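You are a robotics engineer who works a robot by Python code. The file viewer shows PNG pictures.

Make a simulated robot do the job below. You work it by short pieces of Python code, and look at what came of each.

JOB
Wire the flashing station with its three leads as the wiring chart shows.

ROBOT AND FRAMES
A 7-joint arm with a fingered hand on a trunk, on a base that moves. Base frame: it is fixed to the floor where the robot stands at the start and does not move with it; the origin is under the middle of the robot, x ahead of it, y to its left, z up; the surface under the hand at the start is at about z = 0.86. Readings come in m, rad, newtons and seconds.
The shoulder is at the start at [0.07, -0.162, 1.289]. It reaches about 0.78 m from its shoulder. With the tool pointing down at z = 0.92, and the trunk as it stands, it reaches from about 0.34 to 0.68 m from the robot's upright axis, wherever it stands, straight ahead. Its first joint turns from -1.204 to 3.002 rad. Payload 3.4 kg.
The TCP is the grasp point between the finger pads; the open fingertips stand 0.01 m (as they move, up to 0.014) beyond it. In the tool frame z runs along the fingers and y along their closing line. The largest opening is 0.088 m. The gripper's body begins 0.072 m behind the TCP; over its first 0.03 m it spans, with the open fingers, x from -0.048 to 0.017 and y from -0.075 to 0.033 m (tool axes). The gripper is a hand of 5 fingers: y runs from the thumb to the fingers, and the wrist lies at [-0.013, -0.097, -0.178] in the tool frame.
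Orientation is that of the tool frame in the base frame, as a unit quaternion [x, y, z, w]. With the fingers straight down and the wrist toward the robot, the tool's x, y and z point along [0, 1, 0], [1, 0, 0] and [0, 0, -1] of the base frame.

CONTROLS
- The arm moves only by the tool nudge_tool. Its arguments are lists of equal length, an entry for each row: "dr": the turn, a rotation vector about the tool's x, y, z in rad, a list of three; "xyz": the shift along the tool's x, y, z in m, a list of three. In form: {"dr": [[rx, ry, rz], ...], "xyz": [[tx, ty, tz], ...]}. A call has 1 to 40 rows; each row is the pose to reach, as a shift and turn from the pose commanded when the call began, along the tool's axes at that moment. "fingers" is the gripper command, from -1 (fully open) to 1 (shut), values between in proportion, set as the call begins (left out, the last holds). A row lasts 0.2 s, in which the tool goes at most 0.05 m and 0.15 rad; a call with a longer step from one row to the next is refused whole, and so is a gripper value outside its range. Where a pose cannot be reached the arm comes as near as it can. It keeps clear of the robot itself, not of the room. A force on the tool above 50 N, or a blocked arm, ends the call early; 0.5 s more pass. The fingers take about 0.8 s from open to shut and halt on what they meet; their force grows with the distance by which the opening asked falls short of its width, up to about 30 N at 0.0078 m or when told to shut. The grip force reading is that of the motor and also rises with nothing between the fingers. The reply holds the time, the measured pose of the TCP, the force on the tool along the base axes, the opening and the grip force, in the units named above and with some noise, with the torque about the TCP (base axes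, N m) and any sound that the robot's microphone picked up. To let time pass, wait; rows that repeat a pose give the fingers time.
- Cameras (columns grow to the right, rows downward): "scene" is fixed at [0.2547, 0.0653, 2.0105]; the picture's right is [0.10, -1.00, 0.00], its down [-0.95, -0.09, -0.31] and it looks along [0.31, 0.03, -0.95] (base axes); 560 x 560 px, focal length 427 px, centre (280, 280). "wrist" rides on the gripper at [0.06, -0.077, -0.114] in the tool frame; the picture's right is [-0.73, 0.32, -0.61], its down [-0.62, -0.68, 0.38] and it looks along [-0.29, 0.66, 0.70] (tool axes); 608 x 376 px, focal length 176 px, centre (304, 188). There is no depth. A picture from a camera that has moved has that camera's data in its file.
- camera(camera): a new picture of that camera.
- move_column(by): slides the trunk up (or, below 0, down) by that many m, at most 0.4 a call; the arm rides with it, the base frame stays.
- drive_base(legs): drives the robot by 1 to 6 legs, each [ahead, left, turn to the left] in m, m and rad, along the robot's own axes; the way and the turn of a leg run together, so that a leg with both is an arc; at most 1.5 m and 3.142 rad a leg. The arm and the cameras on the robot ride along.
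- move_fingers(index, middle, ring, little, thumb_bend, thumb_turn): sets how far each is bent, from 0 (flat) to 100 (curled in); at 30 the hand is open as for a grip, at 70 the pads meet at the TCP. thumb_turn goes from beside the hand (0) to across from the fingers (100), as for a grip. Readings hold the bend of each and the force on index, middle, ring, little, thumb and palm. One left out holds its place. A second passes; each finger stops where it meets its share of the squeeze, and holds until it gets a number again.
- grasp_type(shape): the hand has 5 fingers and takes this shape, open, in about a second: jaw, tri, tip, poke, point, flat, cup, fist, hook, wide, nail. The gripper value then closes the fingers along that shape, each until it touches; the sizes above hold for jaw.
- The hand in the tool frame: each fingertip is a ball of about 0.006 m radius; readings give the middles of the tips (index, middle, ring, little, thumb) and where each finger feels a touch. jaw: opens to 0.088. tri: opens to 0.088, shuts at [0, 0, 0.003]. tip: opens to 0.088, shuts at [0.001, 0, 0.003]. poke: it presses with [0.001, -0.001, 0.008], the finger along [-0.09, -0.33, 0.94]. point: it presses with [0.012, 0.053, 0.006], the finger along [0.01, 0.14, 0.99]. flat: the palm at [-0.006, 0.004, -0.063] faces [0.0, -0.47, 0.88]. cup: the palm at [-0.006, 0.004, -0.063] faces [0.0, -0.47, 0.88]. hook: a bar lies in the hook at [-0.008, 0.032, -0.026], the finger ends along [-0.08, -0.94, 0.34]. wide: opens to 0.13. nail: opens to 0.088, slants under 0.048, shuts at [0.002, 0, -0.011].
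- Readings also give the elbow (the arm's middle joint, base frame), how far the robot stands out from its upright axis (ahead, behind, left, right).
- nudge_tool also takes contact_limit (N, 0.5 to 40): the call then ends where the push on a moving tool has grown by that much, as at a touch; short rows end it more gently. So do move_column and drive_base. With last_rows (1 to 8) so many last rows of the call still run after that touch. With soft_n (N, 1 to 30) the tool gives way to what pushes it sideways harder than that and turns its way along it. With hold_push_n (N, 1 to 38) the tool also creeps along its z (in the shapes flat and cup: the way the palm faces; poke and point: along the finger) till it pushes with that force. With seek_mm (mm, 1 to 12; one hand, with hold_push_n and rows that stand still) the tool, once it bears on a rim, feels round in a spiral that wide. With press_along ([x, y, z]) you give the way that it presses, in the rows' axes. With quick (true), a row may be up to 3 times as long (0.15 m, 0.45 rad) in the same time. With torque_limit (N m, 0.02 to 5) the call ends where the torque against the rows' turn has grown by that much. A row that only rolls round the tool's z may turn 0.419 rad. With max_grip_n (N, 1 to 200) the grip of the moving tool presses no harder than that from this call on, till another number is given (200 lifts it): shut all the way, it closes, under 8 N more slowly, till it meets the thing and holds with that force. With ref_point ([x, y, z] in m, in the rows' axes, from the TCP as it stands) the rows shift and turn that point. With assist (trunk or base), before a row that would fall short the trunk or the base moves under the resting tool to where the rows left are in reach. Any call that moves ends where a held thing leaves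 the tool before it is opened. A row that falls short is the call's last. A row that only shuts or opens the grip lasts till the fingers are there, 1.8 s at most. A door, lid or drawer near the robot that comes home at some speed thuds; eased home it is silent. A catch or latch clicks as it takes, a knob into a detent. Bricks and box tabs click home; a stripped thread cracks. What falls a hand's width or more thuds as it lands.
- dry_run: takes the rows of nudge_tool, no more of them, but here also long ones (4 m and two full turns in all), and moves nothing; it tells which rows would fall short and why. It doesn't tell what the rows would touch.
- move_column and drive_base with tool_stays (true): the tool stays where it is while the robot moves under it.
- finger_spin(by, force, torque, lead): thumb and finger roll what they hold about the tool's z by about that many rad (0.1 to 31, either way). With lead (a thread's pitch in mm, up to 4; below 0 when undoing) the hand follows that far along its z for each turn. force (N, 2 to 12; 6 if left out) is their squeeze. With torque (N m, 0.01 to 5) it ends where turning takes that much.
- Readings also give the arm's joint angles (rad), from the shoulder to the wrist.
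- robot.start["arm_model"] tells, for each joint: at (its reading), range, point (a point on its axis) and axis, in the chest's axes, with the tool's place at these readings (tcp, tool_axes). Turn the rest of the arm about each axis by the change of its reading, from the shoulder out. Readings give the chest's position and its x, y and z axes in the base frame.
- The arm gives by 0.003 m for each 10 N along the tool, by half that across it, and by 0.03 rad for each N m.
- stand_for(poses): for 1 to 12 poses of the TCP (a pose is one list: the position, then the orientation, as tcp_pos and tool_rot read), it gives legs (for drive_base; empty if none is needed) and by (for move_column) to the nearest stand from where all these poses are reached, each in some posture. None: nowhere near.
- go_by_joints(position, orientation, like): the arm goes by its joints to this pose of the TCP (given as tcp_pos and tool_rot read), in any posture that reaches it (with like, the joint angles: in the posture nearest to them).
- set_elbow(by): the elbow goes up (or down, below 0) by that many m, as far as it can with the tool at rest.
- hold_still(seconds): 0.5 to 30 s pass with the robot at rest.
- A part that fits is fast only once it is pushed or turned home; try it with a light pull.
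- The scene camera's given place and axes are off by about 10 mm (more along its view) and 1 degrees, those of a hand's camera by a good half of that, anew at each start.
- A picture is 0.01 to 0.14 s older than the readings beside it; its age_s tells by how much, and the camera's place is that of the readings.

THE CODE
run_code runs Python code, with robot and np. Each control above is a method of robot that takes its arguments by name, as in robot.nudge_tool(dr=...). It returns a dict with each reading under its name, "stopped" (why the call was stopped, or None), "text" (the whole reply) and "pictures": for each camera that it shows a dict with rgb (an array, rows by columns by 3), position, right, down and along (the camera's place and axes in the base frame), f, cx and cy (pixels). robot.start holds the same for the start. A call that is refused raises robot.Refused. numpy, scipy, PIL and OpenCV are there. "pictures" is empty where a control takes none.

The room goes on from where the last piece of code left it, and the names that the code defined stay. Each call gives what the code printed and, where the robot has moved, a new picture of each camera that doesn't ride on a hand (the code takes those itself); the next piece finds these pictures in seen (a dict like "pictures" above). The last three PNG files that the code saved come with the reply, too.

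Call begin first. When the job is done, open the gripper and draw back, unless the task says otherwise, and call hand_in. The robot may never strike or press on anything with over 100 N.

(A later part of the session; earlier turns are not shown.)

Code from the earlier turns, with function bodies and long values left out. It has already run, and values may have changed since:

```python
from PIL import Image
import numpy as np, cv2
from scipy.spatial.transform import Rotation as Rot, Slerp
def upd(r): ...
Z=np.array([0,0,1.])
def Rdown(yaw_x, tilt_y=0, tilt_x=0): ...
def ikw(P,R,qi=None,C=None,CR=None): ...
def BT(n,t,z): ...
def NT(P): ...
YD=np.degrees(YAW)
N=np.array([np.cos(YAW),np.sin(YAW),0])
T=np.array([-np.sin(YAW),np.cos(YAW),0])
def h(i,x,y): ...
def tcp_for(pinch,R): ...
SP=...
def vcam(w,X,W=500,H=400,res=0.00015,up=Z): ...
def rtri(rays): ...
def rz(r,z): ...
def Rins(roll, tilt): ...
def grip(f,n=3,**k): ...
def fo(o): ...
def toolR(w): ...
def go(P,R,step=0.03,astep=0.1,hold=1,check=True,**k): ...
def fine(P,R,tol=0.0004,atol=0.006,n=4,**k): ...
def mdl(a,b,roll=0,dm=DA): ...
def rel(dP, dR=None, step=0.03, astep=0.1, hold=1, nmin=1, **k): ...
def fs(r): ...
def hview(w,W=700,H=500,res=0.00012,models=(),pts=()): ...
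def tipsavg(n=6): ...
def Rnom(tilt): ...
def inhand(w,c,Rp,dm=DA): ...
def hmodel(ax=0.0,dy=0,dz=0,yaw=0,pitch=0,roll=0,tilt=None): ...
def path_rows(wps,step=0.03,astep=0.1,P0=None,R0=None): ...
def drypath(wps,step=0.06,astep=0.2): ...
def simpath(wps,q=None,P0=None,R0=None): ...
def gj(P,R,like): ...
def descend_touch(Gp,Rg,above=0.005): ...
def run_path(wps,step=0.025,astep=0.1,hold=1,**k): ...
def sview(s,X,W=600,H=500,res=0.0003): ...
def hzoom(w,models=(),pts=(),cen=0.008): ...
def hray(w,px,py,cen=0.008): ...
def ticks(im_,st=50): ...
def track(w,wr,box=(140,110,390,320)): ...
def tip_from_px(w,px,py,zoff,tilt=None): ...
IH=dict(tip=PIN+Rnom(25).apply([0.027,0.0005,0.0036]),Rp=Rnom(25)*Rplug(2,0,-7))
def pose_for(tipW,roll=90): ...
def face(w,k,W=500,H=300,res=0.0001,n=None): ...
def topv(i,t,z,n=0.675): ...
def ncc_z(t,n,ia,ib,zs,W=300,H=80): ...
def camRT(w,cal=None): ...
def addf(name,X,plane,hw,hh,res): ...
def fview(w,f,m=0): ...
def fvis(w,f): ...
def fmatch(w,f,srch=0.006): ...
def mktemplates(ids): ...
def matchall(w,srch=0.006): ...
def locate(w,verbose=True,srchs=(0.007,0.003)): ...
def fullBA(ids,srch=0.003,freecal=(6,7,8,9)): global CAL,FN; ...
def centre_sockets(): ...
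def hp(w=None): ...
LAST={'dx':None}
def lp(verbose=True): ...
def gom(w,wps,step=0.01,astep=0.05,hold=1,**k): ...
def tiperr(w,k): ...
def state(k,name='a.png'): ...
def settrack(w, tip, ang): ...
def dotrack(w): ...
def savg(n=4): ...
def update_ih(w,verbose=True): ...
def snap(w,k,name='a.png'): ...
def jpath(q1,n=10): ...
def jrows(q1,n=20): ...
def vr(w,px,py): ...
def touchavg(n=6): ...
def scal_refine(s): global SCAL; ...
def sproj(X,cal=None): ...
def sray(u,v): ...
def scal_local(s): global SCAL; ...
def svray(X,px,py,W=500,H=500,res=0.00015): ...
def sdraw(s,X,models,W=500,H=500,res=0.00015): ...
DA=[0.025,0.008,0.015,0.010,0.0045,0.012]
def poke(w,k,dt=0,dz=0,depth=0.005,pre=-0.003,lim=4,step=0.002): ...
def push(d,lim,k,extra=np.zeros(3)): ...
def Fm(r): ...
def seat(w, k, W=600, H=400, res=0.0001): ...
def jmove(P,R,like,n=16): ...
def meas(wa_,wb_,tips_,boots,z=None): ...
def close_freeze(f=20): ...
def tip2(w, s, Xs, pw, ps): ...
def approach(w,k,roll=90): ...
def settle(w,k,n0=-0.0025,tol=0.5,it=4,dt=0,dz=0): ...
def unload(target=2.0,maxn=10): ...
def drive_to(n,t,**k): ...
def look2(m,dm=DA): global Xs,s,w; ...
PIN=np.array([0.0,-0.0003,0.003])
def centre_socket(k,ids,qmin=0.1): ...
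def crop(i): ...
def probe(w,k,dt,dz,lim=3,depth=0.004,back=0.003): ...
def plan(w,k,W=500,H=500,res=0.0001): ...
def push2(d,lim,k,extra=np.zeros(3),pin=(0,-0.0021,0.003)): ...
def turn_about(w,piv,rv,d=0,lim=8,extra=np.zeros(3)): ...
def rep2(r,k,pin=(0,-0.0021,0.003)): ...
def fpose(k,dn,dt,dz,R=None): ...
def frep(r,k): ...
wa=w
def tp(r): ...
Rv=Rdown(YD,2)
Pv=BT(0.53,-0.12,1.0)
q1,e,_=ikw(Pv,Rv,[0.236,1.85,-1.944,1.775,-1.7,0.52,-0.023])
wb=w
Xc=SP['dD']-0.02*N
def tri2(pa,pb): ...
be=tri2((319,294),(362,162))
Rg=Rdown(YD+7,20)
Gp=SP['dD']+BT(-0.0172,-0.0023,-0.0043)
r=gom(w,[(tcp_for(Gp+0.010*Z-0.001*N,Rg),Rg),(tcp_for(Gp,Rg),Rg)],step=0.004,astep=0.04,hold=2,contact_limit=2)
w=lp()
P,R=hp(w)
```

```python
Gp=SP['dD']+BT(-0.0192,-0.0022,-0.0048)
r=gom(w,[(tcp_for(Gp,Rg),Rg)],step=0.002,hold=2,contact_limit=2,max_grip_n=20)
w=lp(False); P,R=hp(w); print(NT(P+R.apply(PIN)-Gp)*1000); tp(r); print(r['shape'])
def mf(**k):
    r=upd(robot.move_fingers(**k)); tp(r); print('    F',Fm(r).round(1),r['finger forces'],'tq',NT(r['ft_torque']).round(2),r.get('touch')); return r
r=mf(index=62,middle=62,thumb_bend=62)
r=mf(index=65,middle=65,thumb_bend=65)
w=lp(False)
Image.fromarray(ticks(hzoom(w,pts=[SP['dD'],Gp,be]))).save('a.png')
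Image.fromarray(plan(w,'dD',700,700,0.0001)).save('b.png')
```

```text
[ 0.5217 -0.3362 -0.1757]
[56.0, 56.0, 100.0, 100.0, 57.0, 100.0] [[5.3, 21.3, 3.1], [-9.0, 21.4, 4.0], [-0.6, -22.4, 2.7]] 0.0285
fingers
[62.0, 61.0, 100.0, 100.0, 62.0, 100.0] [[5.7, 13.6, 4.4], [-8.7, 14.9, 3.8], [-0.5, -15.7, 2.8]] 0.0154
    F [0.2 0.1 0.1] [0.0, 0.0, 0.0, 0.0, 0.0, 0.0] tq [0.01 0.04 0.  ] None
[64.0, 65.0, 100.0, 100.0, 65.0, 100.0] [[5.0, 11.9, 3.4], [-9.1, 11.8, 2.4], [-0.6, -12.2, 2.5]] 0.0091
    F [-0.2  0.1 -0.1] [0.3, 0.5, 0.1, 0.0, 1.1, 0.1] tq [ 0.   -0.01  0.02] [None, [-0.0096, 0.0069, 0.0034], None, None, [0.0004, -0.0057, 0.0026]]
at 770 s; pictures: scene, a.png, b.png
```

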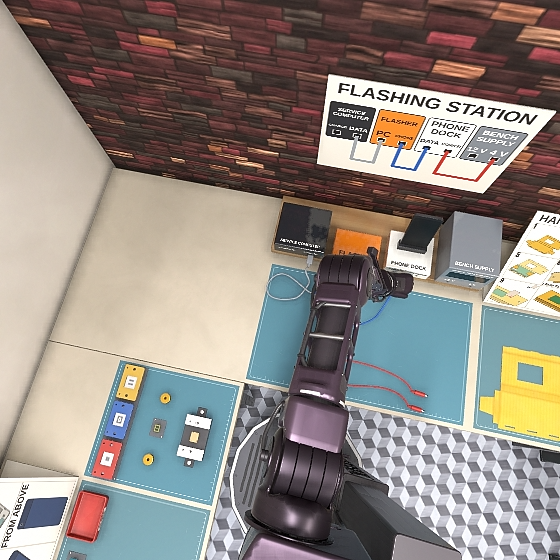

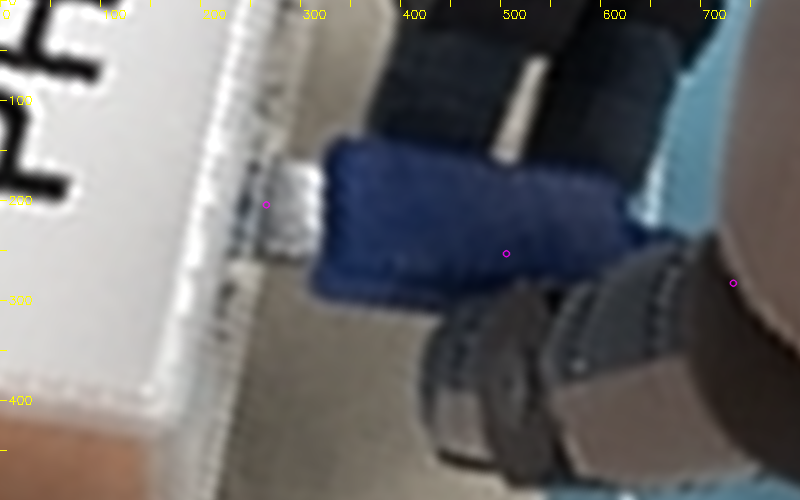

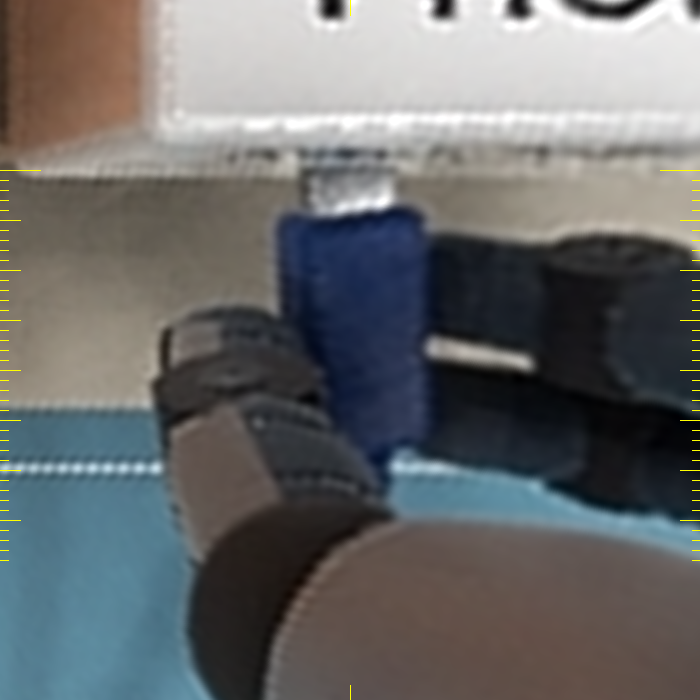

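```python
r=mf(index=67,middle=67,thumb_bend=67)
r=mf(index=69,middle=69,thumb_bend=69)
w=lp(False)
Image.fromarray(ticks(hzoom(w,pts=[SP['dD'],Gp,be]))).save('a.png')
Image.fromarray(plan(w,'dD',700,700,0.0001)).save('b.png')
```

```text
[61.0, 63.0, 100.0, 100.0, 63.0, 100.0] [[5.8, 13.5, 4.0], [-9.5, 13.5, 3.3], [-0.8, -9.8, 0.6]] 0.0105
    F [-0.5  0.7  0.3] [0.0, 0.9, 0.0, 0.0, 2.1, 0.0] tq [-0.01 -0.05  0.03] [None, [-0.0102, 0.009, 0.003], None, None, [0.0005, -0.0062, 0.0011]]
[64.0, 66.0, 100.0, 100.0, 70.0, 100.0] [[5.4, 9.2, 5.0], [-8.3, 7.9, 5.0], [-0.3, -12.0, 5.3]] 0.0067
    F [-0.4 -0.4 -0.1] [4.9, 3.3, 0.0, 0.1, 6.7, 0.1] tq [-0.    0.01 -0.03] [[0.005, 0.0049, 0.0052], [-0.0077, 0.0039, 0.0061], None, None, [-0.0005, -0.008, 0.0046]]
at 773 s; pictures: scene, a.png, b.png
```

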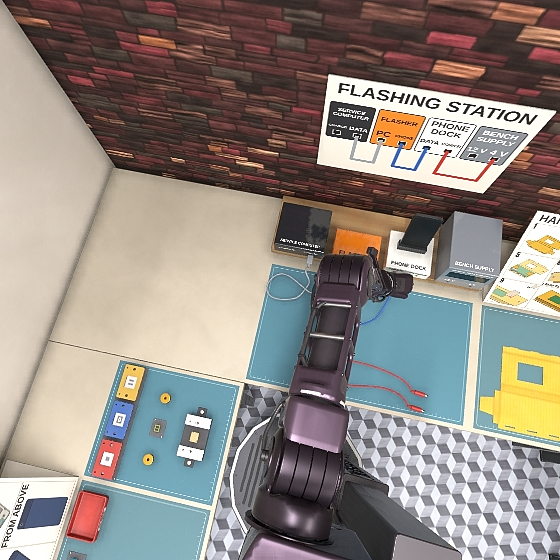

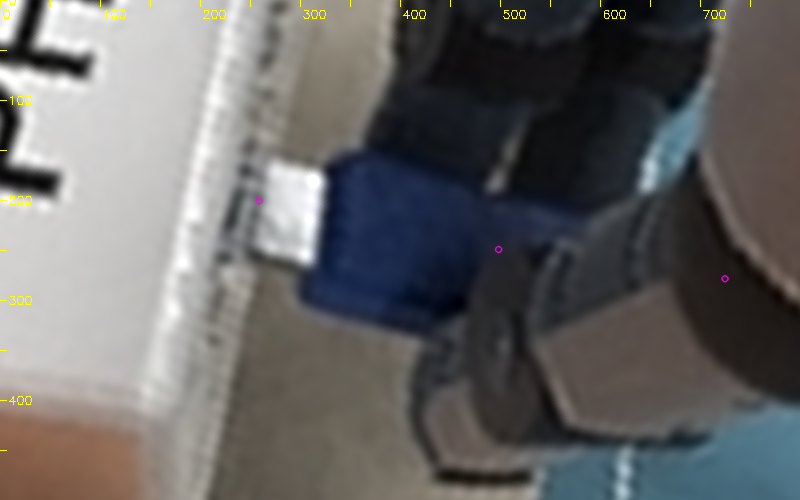

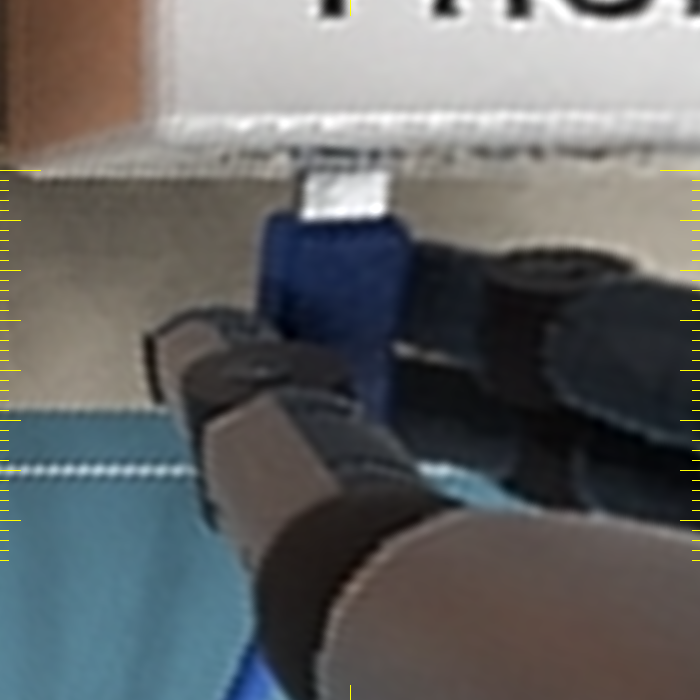

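```python
r=mf(index=73,middle=73,thumb_bend=73)
r=upd(robot.hold_still(seconds=0.5)); tp(r); print(Fm(r),r['finger forces'])
w=lp(False)
Image.fromarray(ticks(hzoom(w,pts=[SP['dD'],Gp,be]))).save('a.png')
Image.fromarray(plan(w,'dD',700,700,0.0001)).save('b.png')
```

```text
[59.0, 59.0, 100.0, 100.0, 68.0, 100.0] [[5.9, 15.2, 4.9], [-9.9, 15.4, 6.4], [-1.6, -4.1, -0.3]] 0.0058
    F [-0.   1.   0.1] [4.4, 8.4, 0.0, 0.0, 15.0, 0.0] tq [ 0.03 -0.03  0.04] [[0.0044, 0.0125, 0.0029], [-0.0103, 0.0114, 0.0059], None, None, [-0.002, 0.0005, 0.0011]]
[59.0, 58.0, 100.0, 100.0, 68.0, 100.0] [[5.9, 15.2, 4.9], [-10.4, 16.1, 7.0], [-2.9, -3.2, -0.7]] 0.0059
[-1.0574  2.2284 -0.06  ] [4.5, 8.4, 0.0, 0.0, 15.3, 0.0]
at 775 s; pictures: scene, a.png, b.png
```

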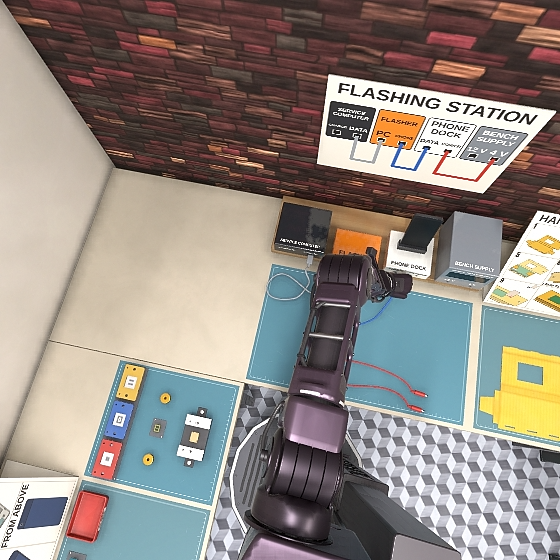

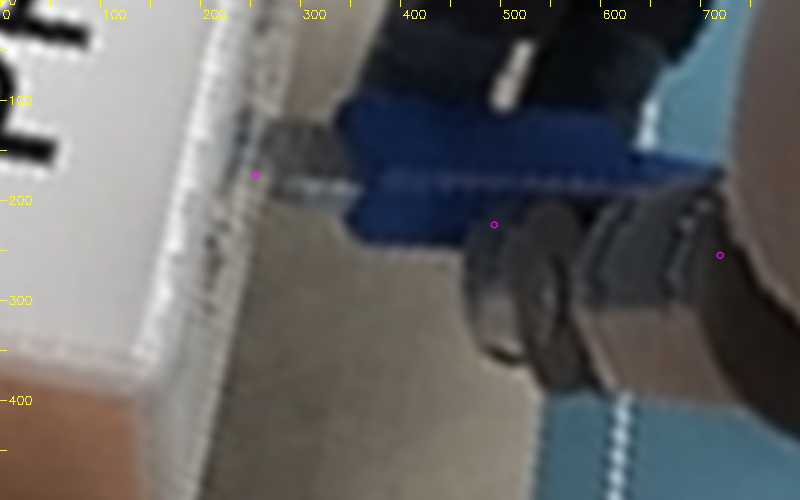

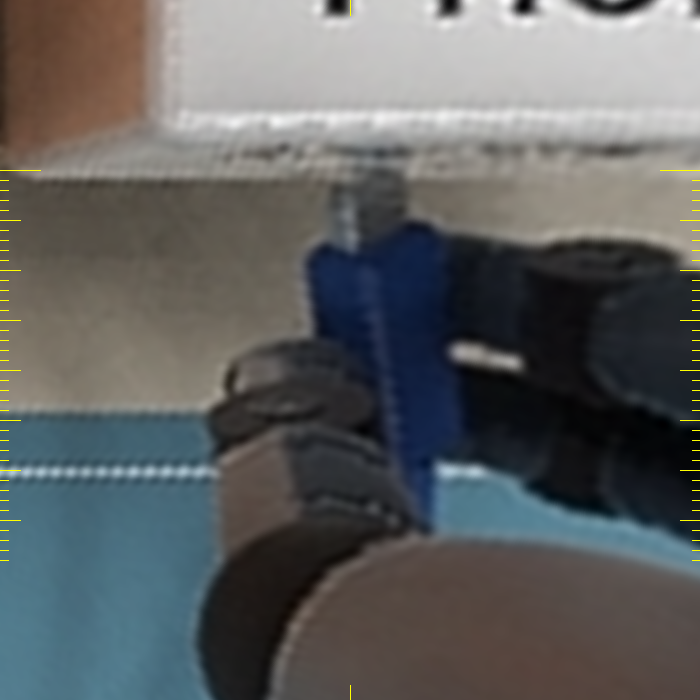

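```python
P,R=hp(w); ft=np.array(r['fingertips']); cen=((ft[0]+ft[1])/2+ft[4])/2
Rl=Rot.from_rotvec(np.radians(-14)*N)*Rdown(YD,7)
Cw=P+R.apply(cen)
wps=[(Cw-0.006*N+0.001*T-R.apply(cen),R),(Cw-0.025*N-0.012*Z-R.apply(cen),R),(BT(0.575,-0.128,0.872)-Rl.apply(cen),Rl)]
simpath(wps)
r=gom(w,wps,step=0.012,astep=0.07,hold=0); tp(r); print(r['finger forces'])
r=rel(-0.012*Z,step=0.002,hold=0,contact_limit=1.5); tp(r); print(r['finger forces'],Fm(r))
w=lp(False); P,R=hp(w); print(NT(P+R.apply(cen)))
Image.fromarray(ticks(hzoom(w))).save('a.png')
```

```text
[ 0.14  1.42 -2.02  1.23 -2.06  0.36  0.52] 0.0 elbow [0.47 0.04 1.31] wrist [ 0.55 -0.04  1.07]
[ 0.12  1.39 -2.01  1.27 -2.2   0.4   0.67] 0.0 elbow [0.47 0.04 1.3 ] wrist [ 0.53 -0.04  1.05]
[ 0.22  1.27 -2.    1.05 -1.39  0.72 -0.16] 0.0 elbow [0.46 0.06 1.26] wrist [0.54 0.02 1.02]
[55.0, 60.0, 100.0, 100.0, 67.0, 100.0] [[5.6, 19.3, 6.1], [-10.0, 15.6, 5.7], [1.4, -0.8, -1.0]] 0.0065
[7.4, 6.1, 0.1, 0.0, 13.4, 0.1]
STOPPED stopped in row 4: the force on the tool changed by as much as was asked; the commanded pos [0.2, -0.4, 0.3]
[55.0, 60.0, 100.0, 100.0, 66.0, 100.0] [[5.6, 19.3, 6.1], [-9.8, 14.3, 6.4], [2.9, -0.8, -0.7]] 0.0064
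[7.4, 5.1, 0.0, 0.0, 12.1, 0.1] [ 0.2469 -0.3729  0.3   ]
[ 0.5765 -0.1297  0.8688]
at 779 s; pictures: scene, a.png
```

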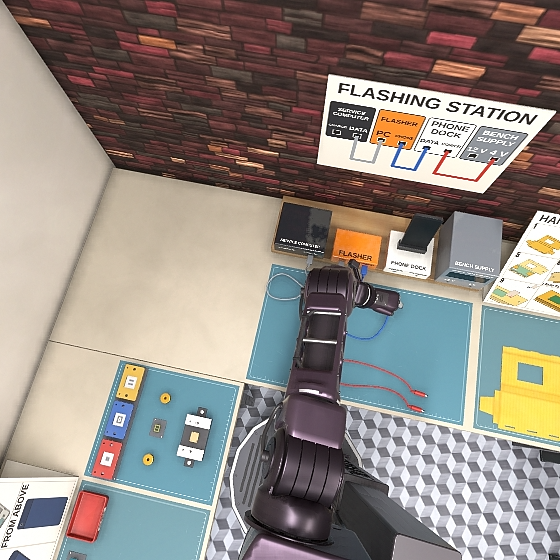

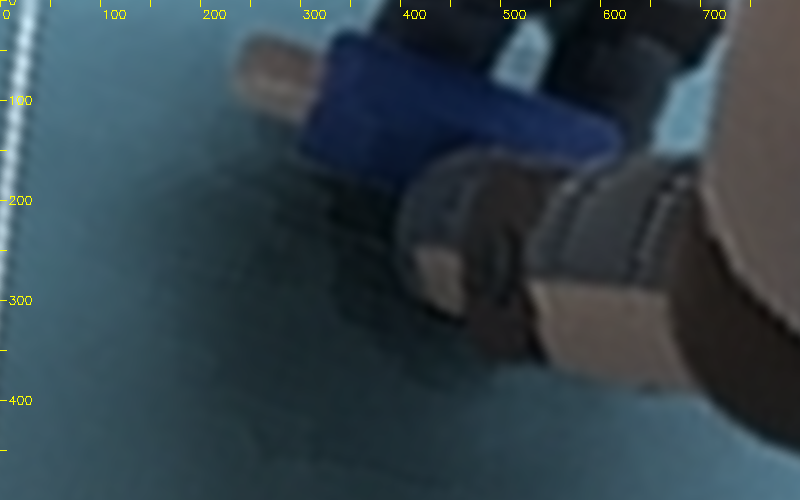

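```python
r=rel(-0.004*Z,step=0.001,hold=0,contact_limit=2); print(r['finger forces'],Fm(r),r['tcp_pos'])
r=upd(robot.move_fingers(index=50,middle=52,thumb_bend=56)); tp(r)
r=rel(0.02*Z,step=0.005,hold=0)
r=upd(robot.grasp_type(shape='tri'))
r=grip(fo(0.024),n=5,max_grip_n=6); tp(r)
Rv=Rdown(YD,2)
r=go(tcp_for(BT(0.565,-0.125,0.895),Rv),Rv,step=0.01,astep=0.05,hold=2)
w=lp(); wa=w
Xc=BT(0.578,-0.13,0.864)
Image.fromarray(ticks(vcam(w,Xc,500,350,0.00015))).resize((1000,700),Image.LANCZOS).save('a.png')
print(IH, DA)
```

```text
STOPPED stopped in row 3: the force on the tool changed by as much as was asked; the commanded pos [0.3, 0.6, 1.2]
[7.2, 5.7, 0.0, 0.0, 12.4, 0.1] [0.2252 0.6319 1.2   ] [0.562, -0.1939, 0.8697]
[50.0, 52.0, 100.0, 100.0, 62.0, 100.0] [[3.8, 25.7, 4.9], [-10.2, 24.9, 5.2], [1.3, -17.1, 3.2]] 0.0279
[60.0, 59.0, 95.0, 96.0, 58.0, 100.0] [[7.3, 16.8, 2.9], [-6.7, 18.0, 3.0], [0.4, -18.7, 1.6]] 0.025
loc 537 dx mm [-0.4  1.4  0.2] rot deg [ 0.17 -0.06  0.31] n 17 med 0.18 {'s_dD': 0.2, 'l_dD': 0.2, 's_dP': 0.2, 'l_dP': 0.2, 'td0': 0.1, 'td1': 0.1, 'td2': 0.2, 'mTR': 0.2, 'tdd0': 0.2, 'tdd1': 0.0, 'tdd2': 0.1, 'tdd3': 0.2, 'tdd4': 0.2, 'tdd5': 0.2, 'm2TL': 0.4, 'dis0': 0.2, 'dis2': 1.1}
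{'tip': array([ 0.0224, -0.0022,  0.0048]), 'Rp': Rotation.from_matrix(array([[ 0.9984,  0.0379,  0.0411],
                            [-0.0436,  0.0697,  0.9966],
                            [ 0.0349, -0.9969,  0.0712]])), 'zoff': -0.001, 'pitch': -13, 'ang': np.float64(1.0), 'sc': 0.4908442497253418} [0.025, 0.008, 0.015, 0.01, 0.0045, 0.012]
at 788 s; pictures: scene, a.png
```

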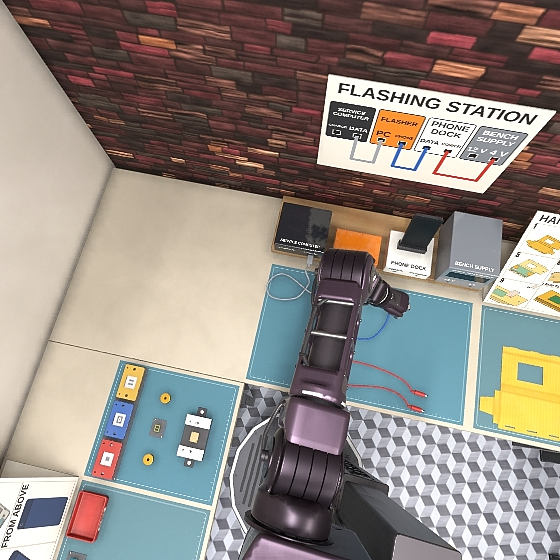

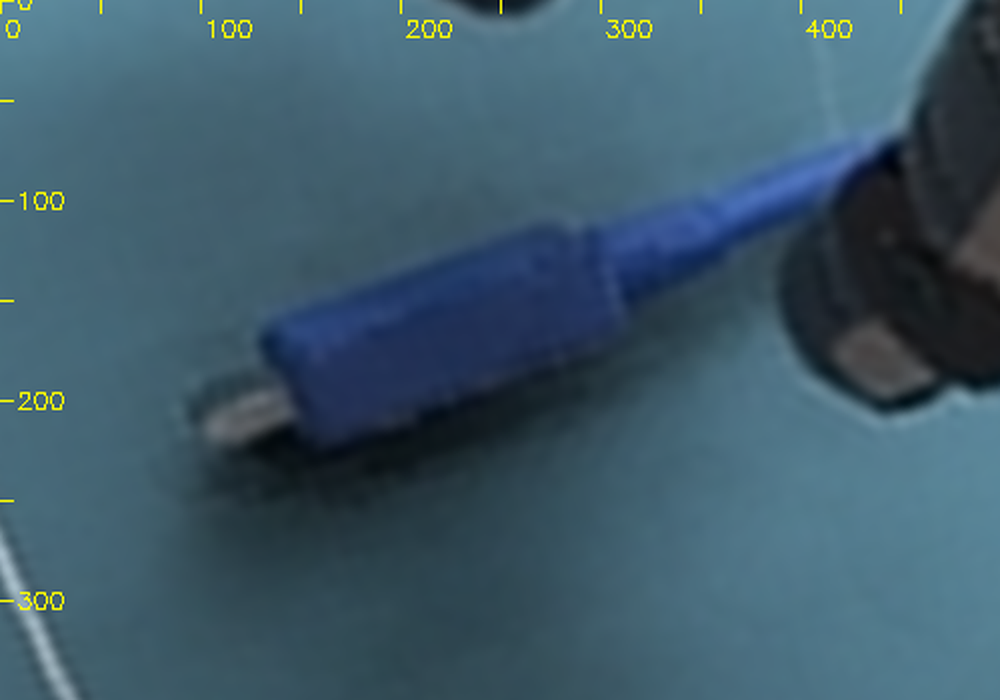

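```python
r=go(tcp_for(BT(0.545,-0.19,0.895),Rv),Rv,step=0.02,astep=0.05,hold=2)
w=lp(); wb=w
Image.fromarray(np.hstack([ticks(vcam(wa,Xc,500,350,0.00015)),ticks(vcam(wb,Xc,500,350,0.00015))])).resize((2000,700),Image.LANCZOS).save('a.png')
print(NT(camRT(wa)[0]),NT(camRT(wb)[0]))
```

```text
loc 539 dx mm [1.6 1.9 1.1] rot deg [ 0.13 -0.06  0.24] n 14 med 0.05 {'s_dD': 0.0, 's_dP': 0.0, 'l_dP': 0.0, 's_V12': 0.0, 'l_V12': 0.0, 'l_V4': 0.1, 'td2': 0.1, 'mTR': 0.1, 'tdd3': 0.0, 'tdd4': 0.1, 'tdd5': 0.1, 'm2TL': 0.0, 'dis0': 0.1, 'dis1': 0.1}
[ 0.621  -0.0492  1.0103] [ 0.601  -0.1139  1.009 ]
at 790 s; pictures: scene, a.png
```

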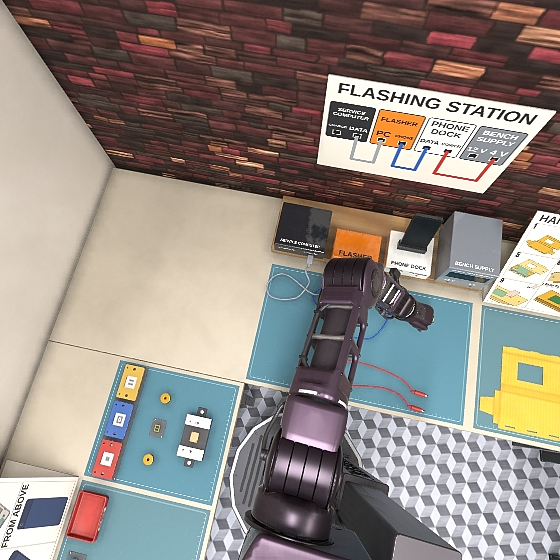

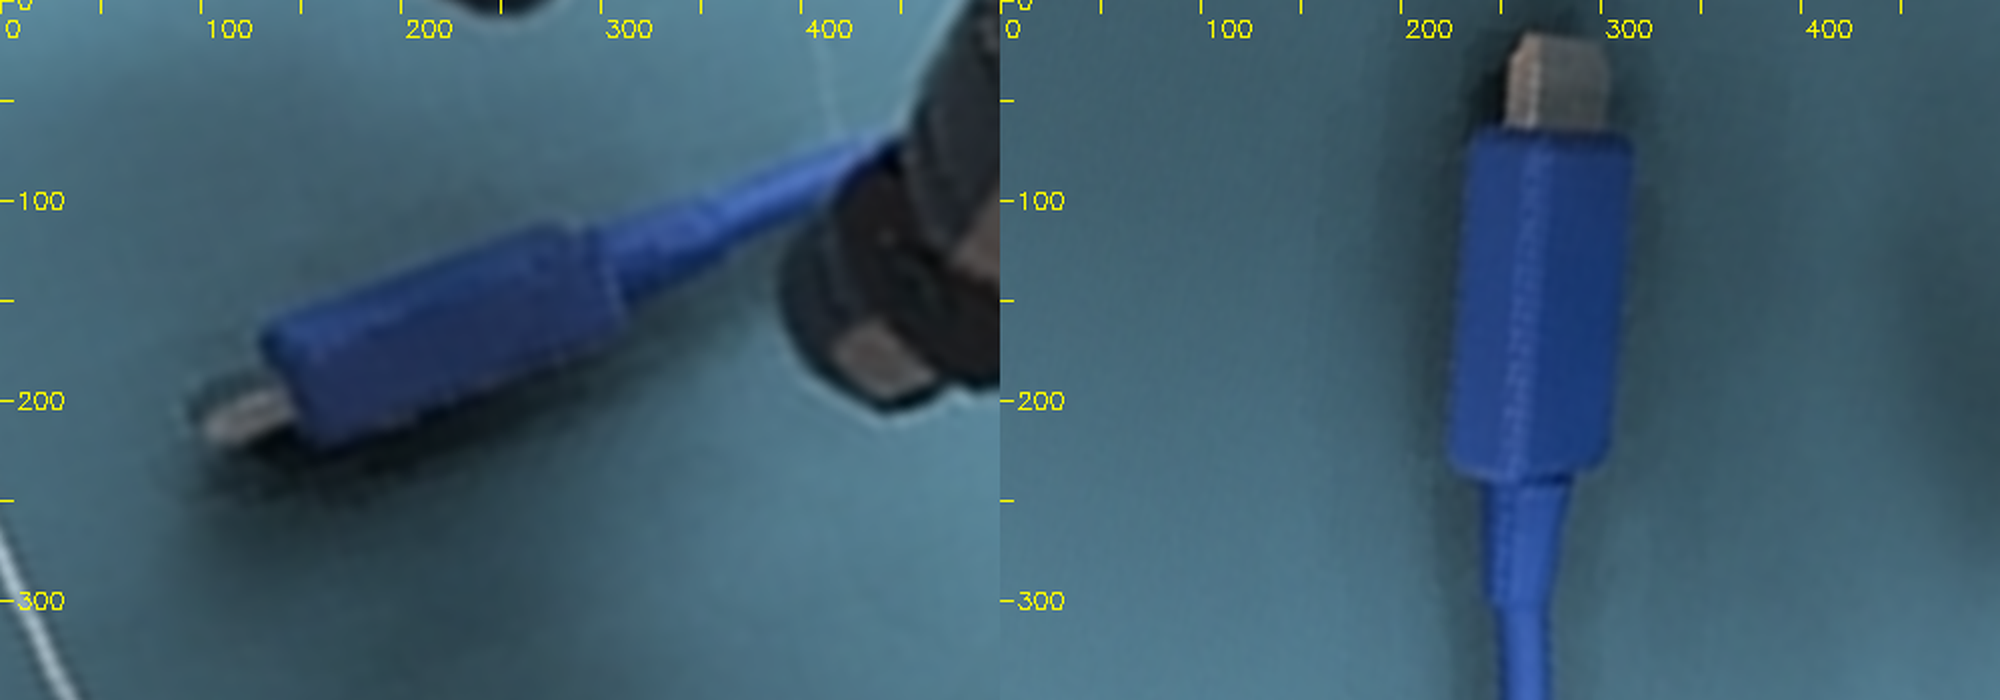

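```python
a,b,yaw=meas(wa,wb,[(100,209),(279,21)],[(355,107),(262,303)])
d=(a-b)/np.linalg.norm(a-b); dl=np.cross(Z,d); dl/=np.linalg.norm(dl)
cen=a-d*0.0193; print(NT(cen))
r=upd(robot.hold_still(seconds=0.5)); ft=np.array(r['fingertips']); FK=(ft[0]+ft[1])/2
Rg=Rdown(yaw,0)
def fk_at(dl_,z): 
    X=cen+dl_*dl-0.001*d; X[2]=z; return X-Rg.apply(FK),Rg
r=gom(w,[fk_at(0.003,0.89)],step=0.02,hold=1); w=lp(False)
r=gom(w,[fk_at(0.003,0.882)],step=0.004,hold=1,contact_limit=2); w=lp(False)
Image.fromarray(ticks(vcam(w,Xc,500,350,0.00015))).resize((1000,700),Image.LANCZOS).save('b.png')
r=gom(w,[fk_at(0.0035,0.8785),fk_at(0.0055,0.8765),fk_at(0.007,0.874),fk_at(0.0075,0.8715)],step=0.001,hold=1,contact_limit=2.5); print(Fm(r),r['finger forces'],r.get('touch'))
w=lp(False); P,R=hp(w); print(NT(P+R.apply(FK)))
Image.fromarray(ticks(vcam(w,Xc,500,350,0.00015))).resize((1000,700),Image.LANCZOS).save('a.png')
```

```text
tri [ 0.6006 -0.1341  0.8658] [ 0.5589 -0.1316  0.8668] [0.0001 0.0001] [0. 0.] 0.04182916755097877
[ 0.6006 -0.1341  0.8658] [ 0.5589 -0.1316  0.8668] 0.04182916755097877 yaw -10.362555117345014
[ 0.5814 -0.1329  0.8663]
STOPPED stopped in row 8: the force on the tool changed by as much a [-0.9, 0.8, 2.1]
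[-0.9902  0.6852  2.1   ] [1.0, 0.3, 0.0, 0.0, 0.0, 0.1] [[0.0051, 0.0204, 0.0105], [-0.0105, 0.0229, 0.0081], None, None, None]
[ 0.5813 -0.1284  0.8787]
at 795 s; pictures: scene, b.png, a.png
```

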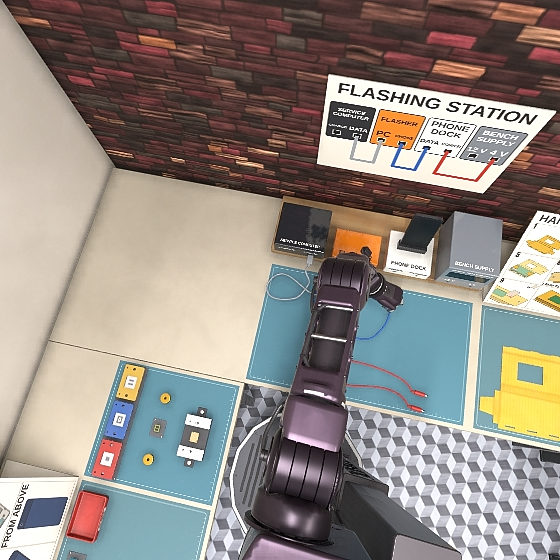

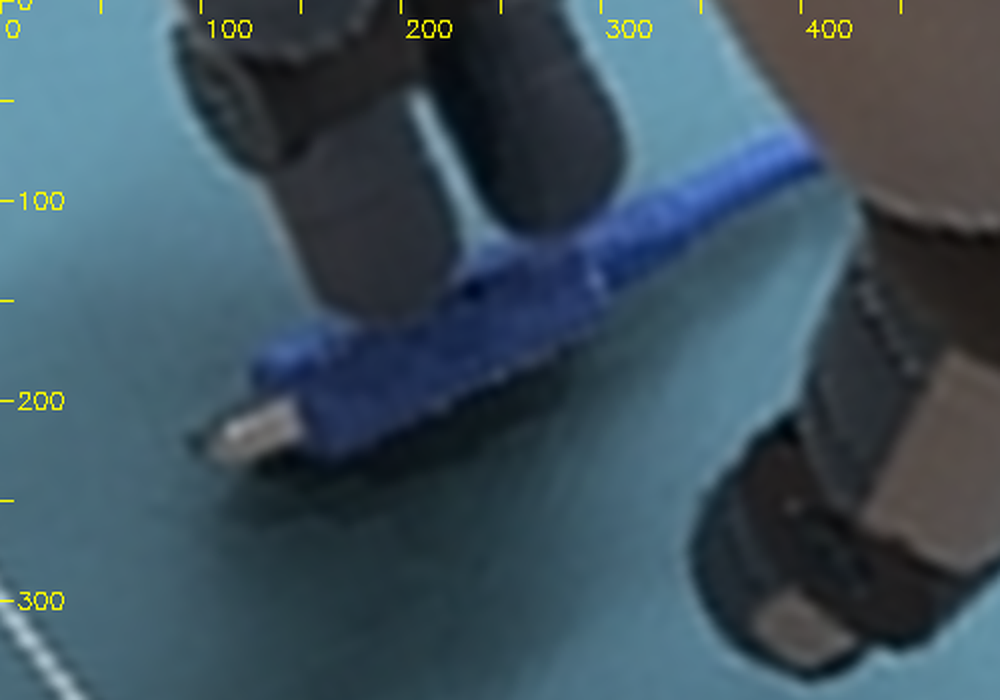

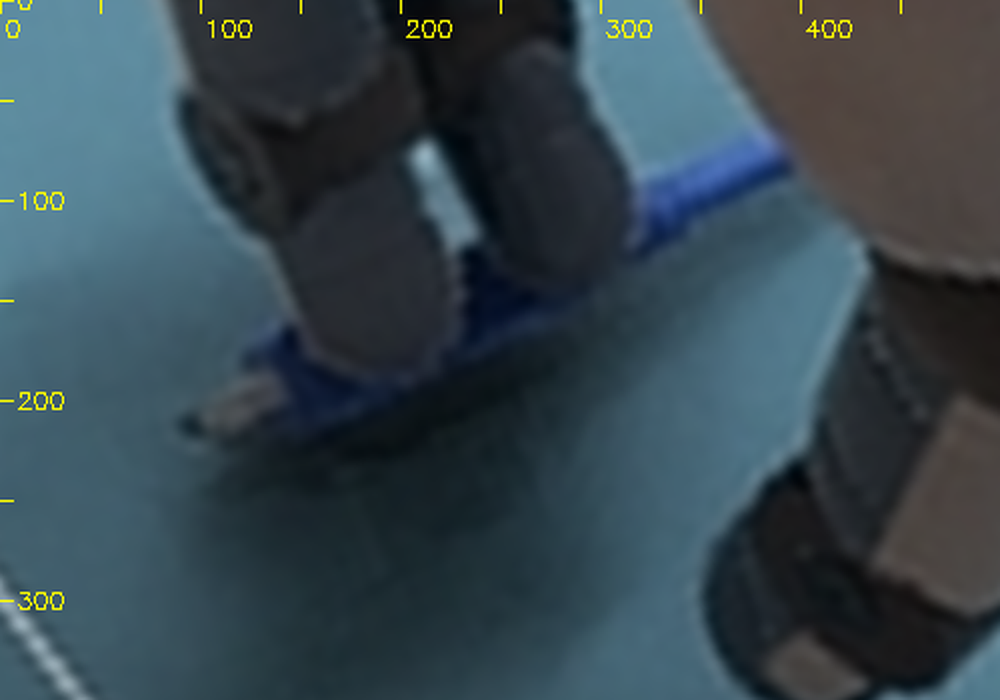

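```python
r=gom(w,[fk_at(0.004,0.886),fk_at(-0.014,0.886),fk_at(-0.015,0.8745)],step=0.004,hold=1,contact_limit=3); print(Fm(r),r['finger forces'])
w=lp(False); P,R=hp(w); print(NT(P+R.apply(FK)))
i1=ticks(vcam(w,Xc,500,350,0.00015))
r=gom(w,[fk_at(0.003,0.8735)],step=0.002,hold=1,contact_limit=3); print(Fm(r),r['finger forces'],r.get('touch'))
w=lp(False); P,R=hp(w); print(NT(P+R.apply(FK)))
i2=ticks(vcam(w,Xc,500,350,0.00015))
Image.fromarray(np.hstack([i1,i2])).resize((2000,700),Image.LANCZOS).save('a.png')
```

```text
[-0.4358 -0.5568  0.5   ] [0.1, 0.0, 0.0, 0.0, 0.0, 0.2]
[ 0.5798 -0.148   0.8733]
[ 0.4697 -0.5472  0.7   ] [0.6, 0.0, 0.1, 0.1, 0.0, 0.1] [[0.0114, 0.0186, 0.0097], None, None, None, None]
[ 0.5807 -0.1313  0.8743]
at 800 s; pictures: scene, a.png
```

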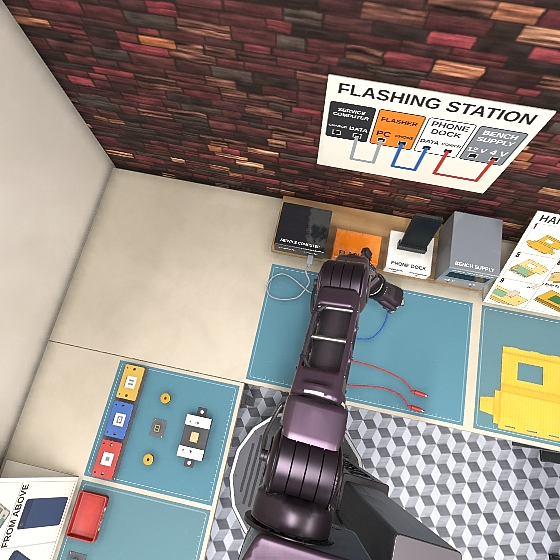

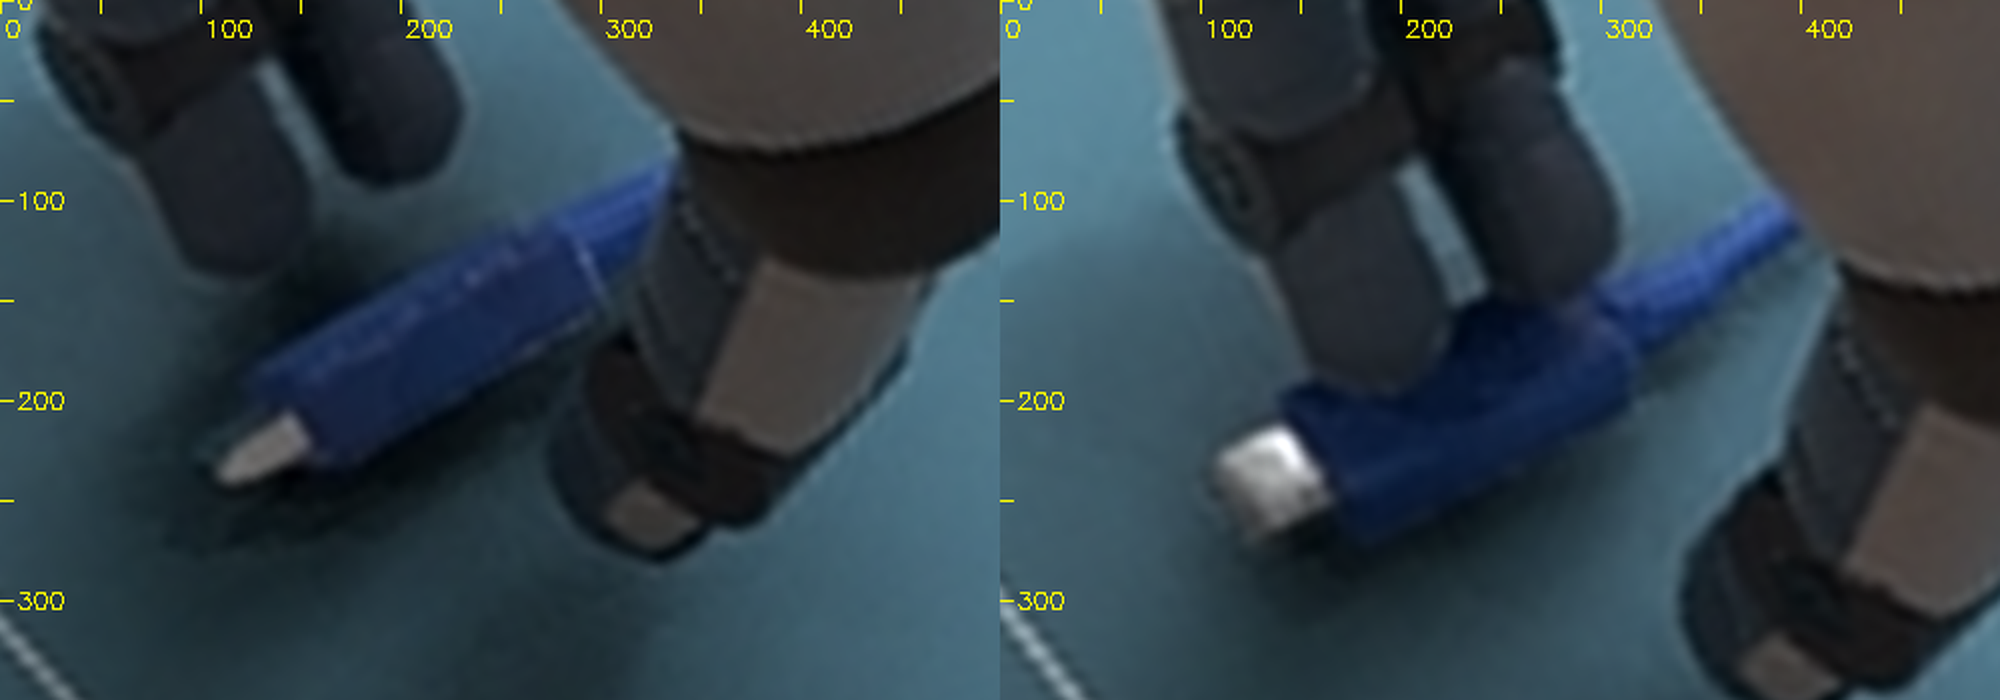

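```python
r=rel(-0.002*Z+0.001*dl,step=0.001,hold=2,contact_limit=2); print(Fm(r),r['finger forces'])
r=rel(0.012*Z,step=0.002,hold=3)
r=rel(-0.018*dl,step=0.01,hold=3)
w=lp(False); P,R=hp(w); print(NT(P+R.apply(FK)))
Image.fromarray(ticks(vcam(w,Xc,500,350,0.00015))).resize((1000,700),Image.LANCZOS).save('a.png')
```

```text
STOPPED stopped in row 2: the force on the tool changed by as much as was asked; the commanded pos [0.4, -0.4, 0.3]
[ 0.4455 -0.3487  0.3   ] [0.0, 0.1, 0.0, 0.0, 0.0, 0.0]
[ 0.5793 -0.148   0.8861]
at 805 s; pictures: scene, a.png
```

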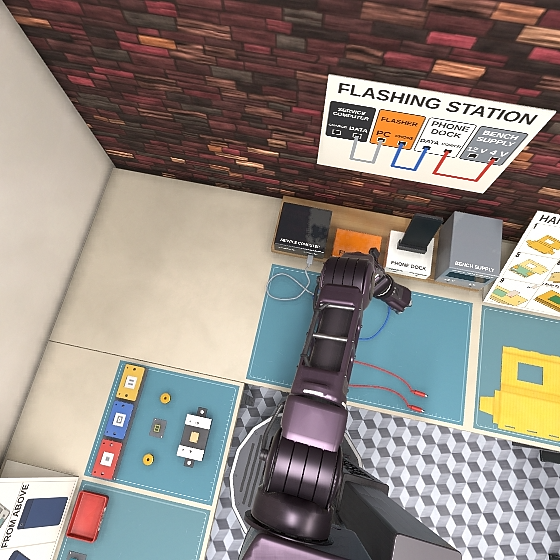

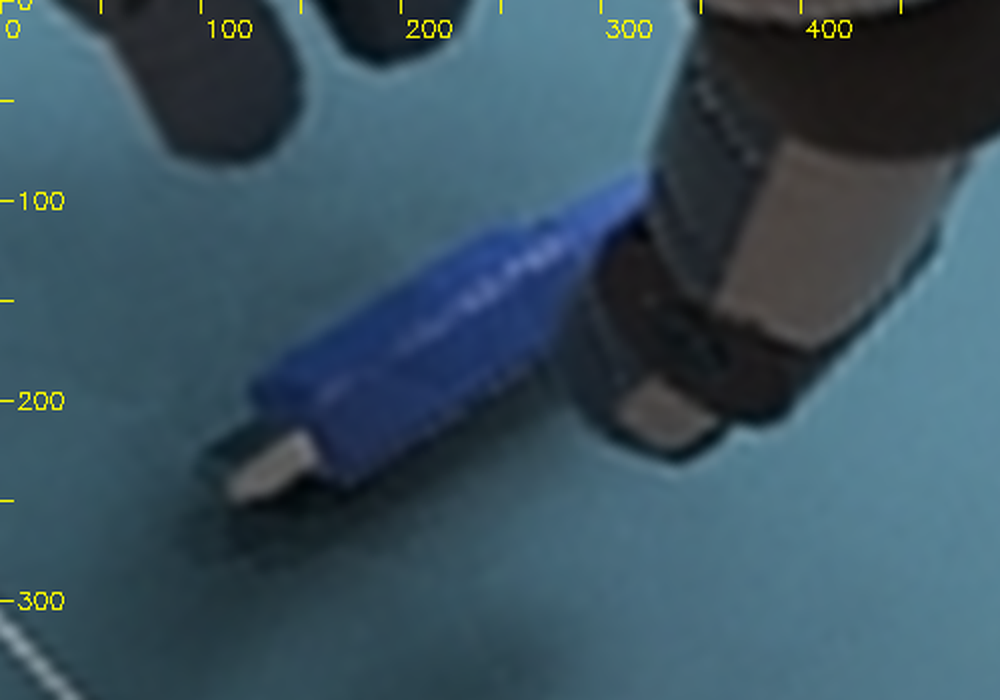

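```python
wa=w
r=go(tcp_for(BT(0.545,-0.19,0.895),Rv),Rv,step=0.02,astep=0.05,hold=2)
w=lp(); wb=w
Image.fromarray(np.hstack([ticks(vcam(wa,Xc,500,350,0.00015)),ticks(vcam(wb,Xc,500,350,0.00015))])).resize((2000,700),Image.LANCZOS).save('a.png')
```

```text
loc 550 dx mm [0.7 1.  0.7] rot deg [0.13 0.01 0.16] n 14 med 0.05 {'s_dP': 0.1, 'l_dP': 0.0, 's_V12': 0.0, 'l_V12': 0.0, 's_V4': 0.5, 'l_V4': 0.0, 'td2': 0.1, 'mTR': 0.1, 'tdd3': 0.0, 'tdd4': 0.0, 'tdd5': 0.1, 'm2TL': 0.1, 'dis0': 0.2, 'dis1': 0.0}
at 806 s; pictures: scene, a.png
```

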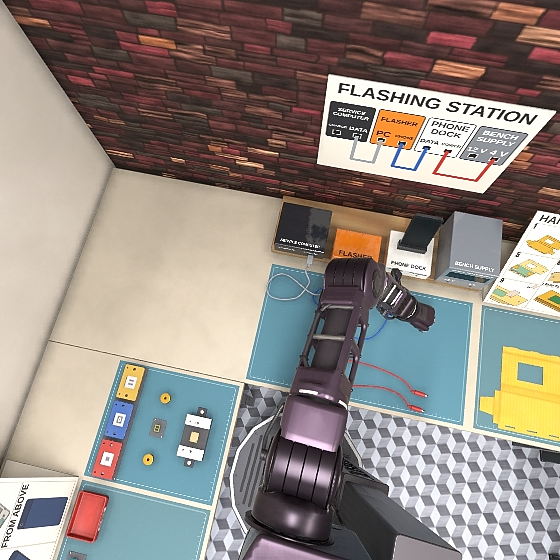

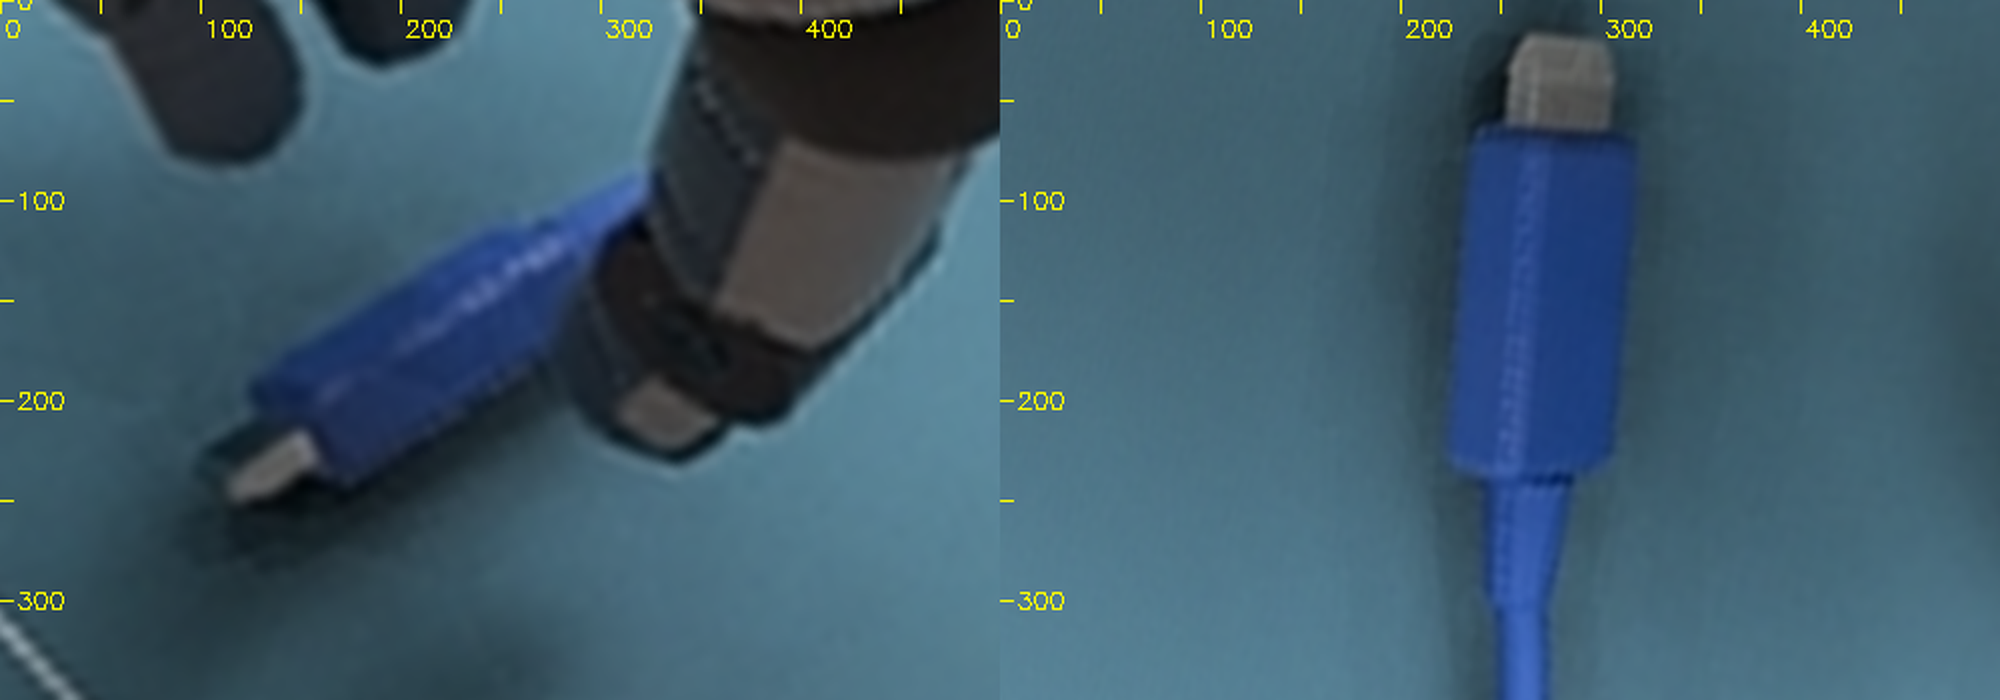

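```python
r=grip(fo(0.028),n=4,max_grip_n=6); tp(r); ft=np.array(r['fingertips']); FK=(ft[0]+ft[1])/2
d2=d.copy(); d2[2]=0; d2/=np.linalg.norm(d2)
cen=a-d2*0.0218
Rg=Rdown(yaw,2)
def fk_at(dl_,z): 
    X=cen+dl_*dl; X[2]=z; return X-Rg.apply(FK),Rg
r=gom(w,[fk_at(-0.017,0.885)],step=0.02,hold=1); w=lp(False)
r=gom(w,[fk_at(-0.017,0.8685)],step=0.004,hold=1,contact_limit=2); w=lp(False); P,R=hp(w); print(NT(P+R.apply(FK)),Fm(r))
i1=ticks(vcam(w,Xc,500,350,0.00015))
r=gom(w,[fk_at(-0.007,0.8680)],step=0.001,hold=1,contact_limit=2); w=lp(False); P,R=hp(w); print(NT(P+R.apply(FK)),Fm(r),r['finger forces'])
i2=ticks(vcam(w,Xc,500,350,0.00015))
Image.fromarray(np.hstack([i1,i2])).resize((2000,700),Image.LANCZOS).save('a.png')
```

```text
[57.0, 57.0, 95.0, 96.0, 58.0, 100.0] [[7.9, 19.8, 4.3], [-7.3, 19.3, 3.4], [-0.6, -20.2, 3.2]] 0.0269
[ 0.5779 -0.1492  0.8683] [-0.3729 -0.2469  0.    ]
[ 0.5792 -0.1397  0.8687] [-0.9806 -0.2203 -0.2   ] [0.2, 0.0, 0.1, 0.0, 0.1, 0.0]
at 812 s; pictures: scene, a.png
```

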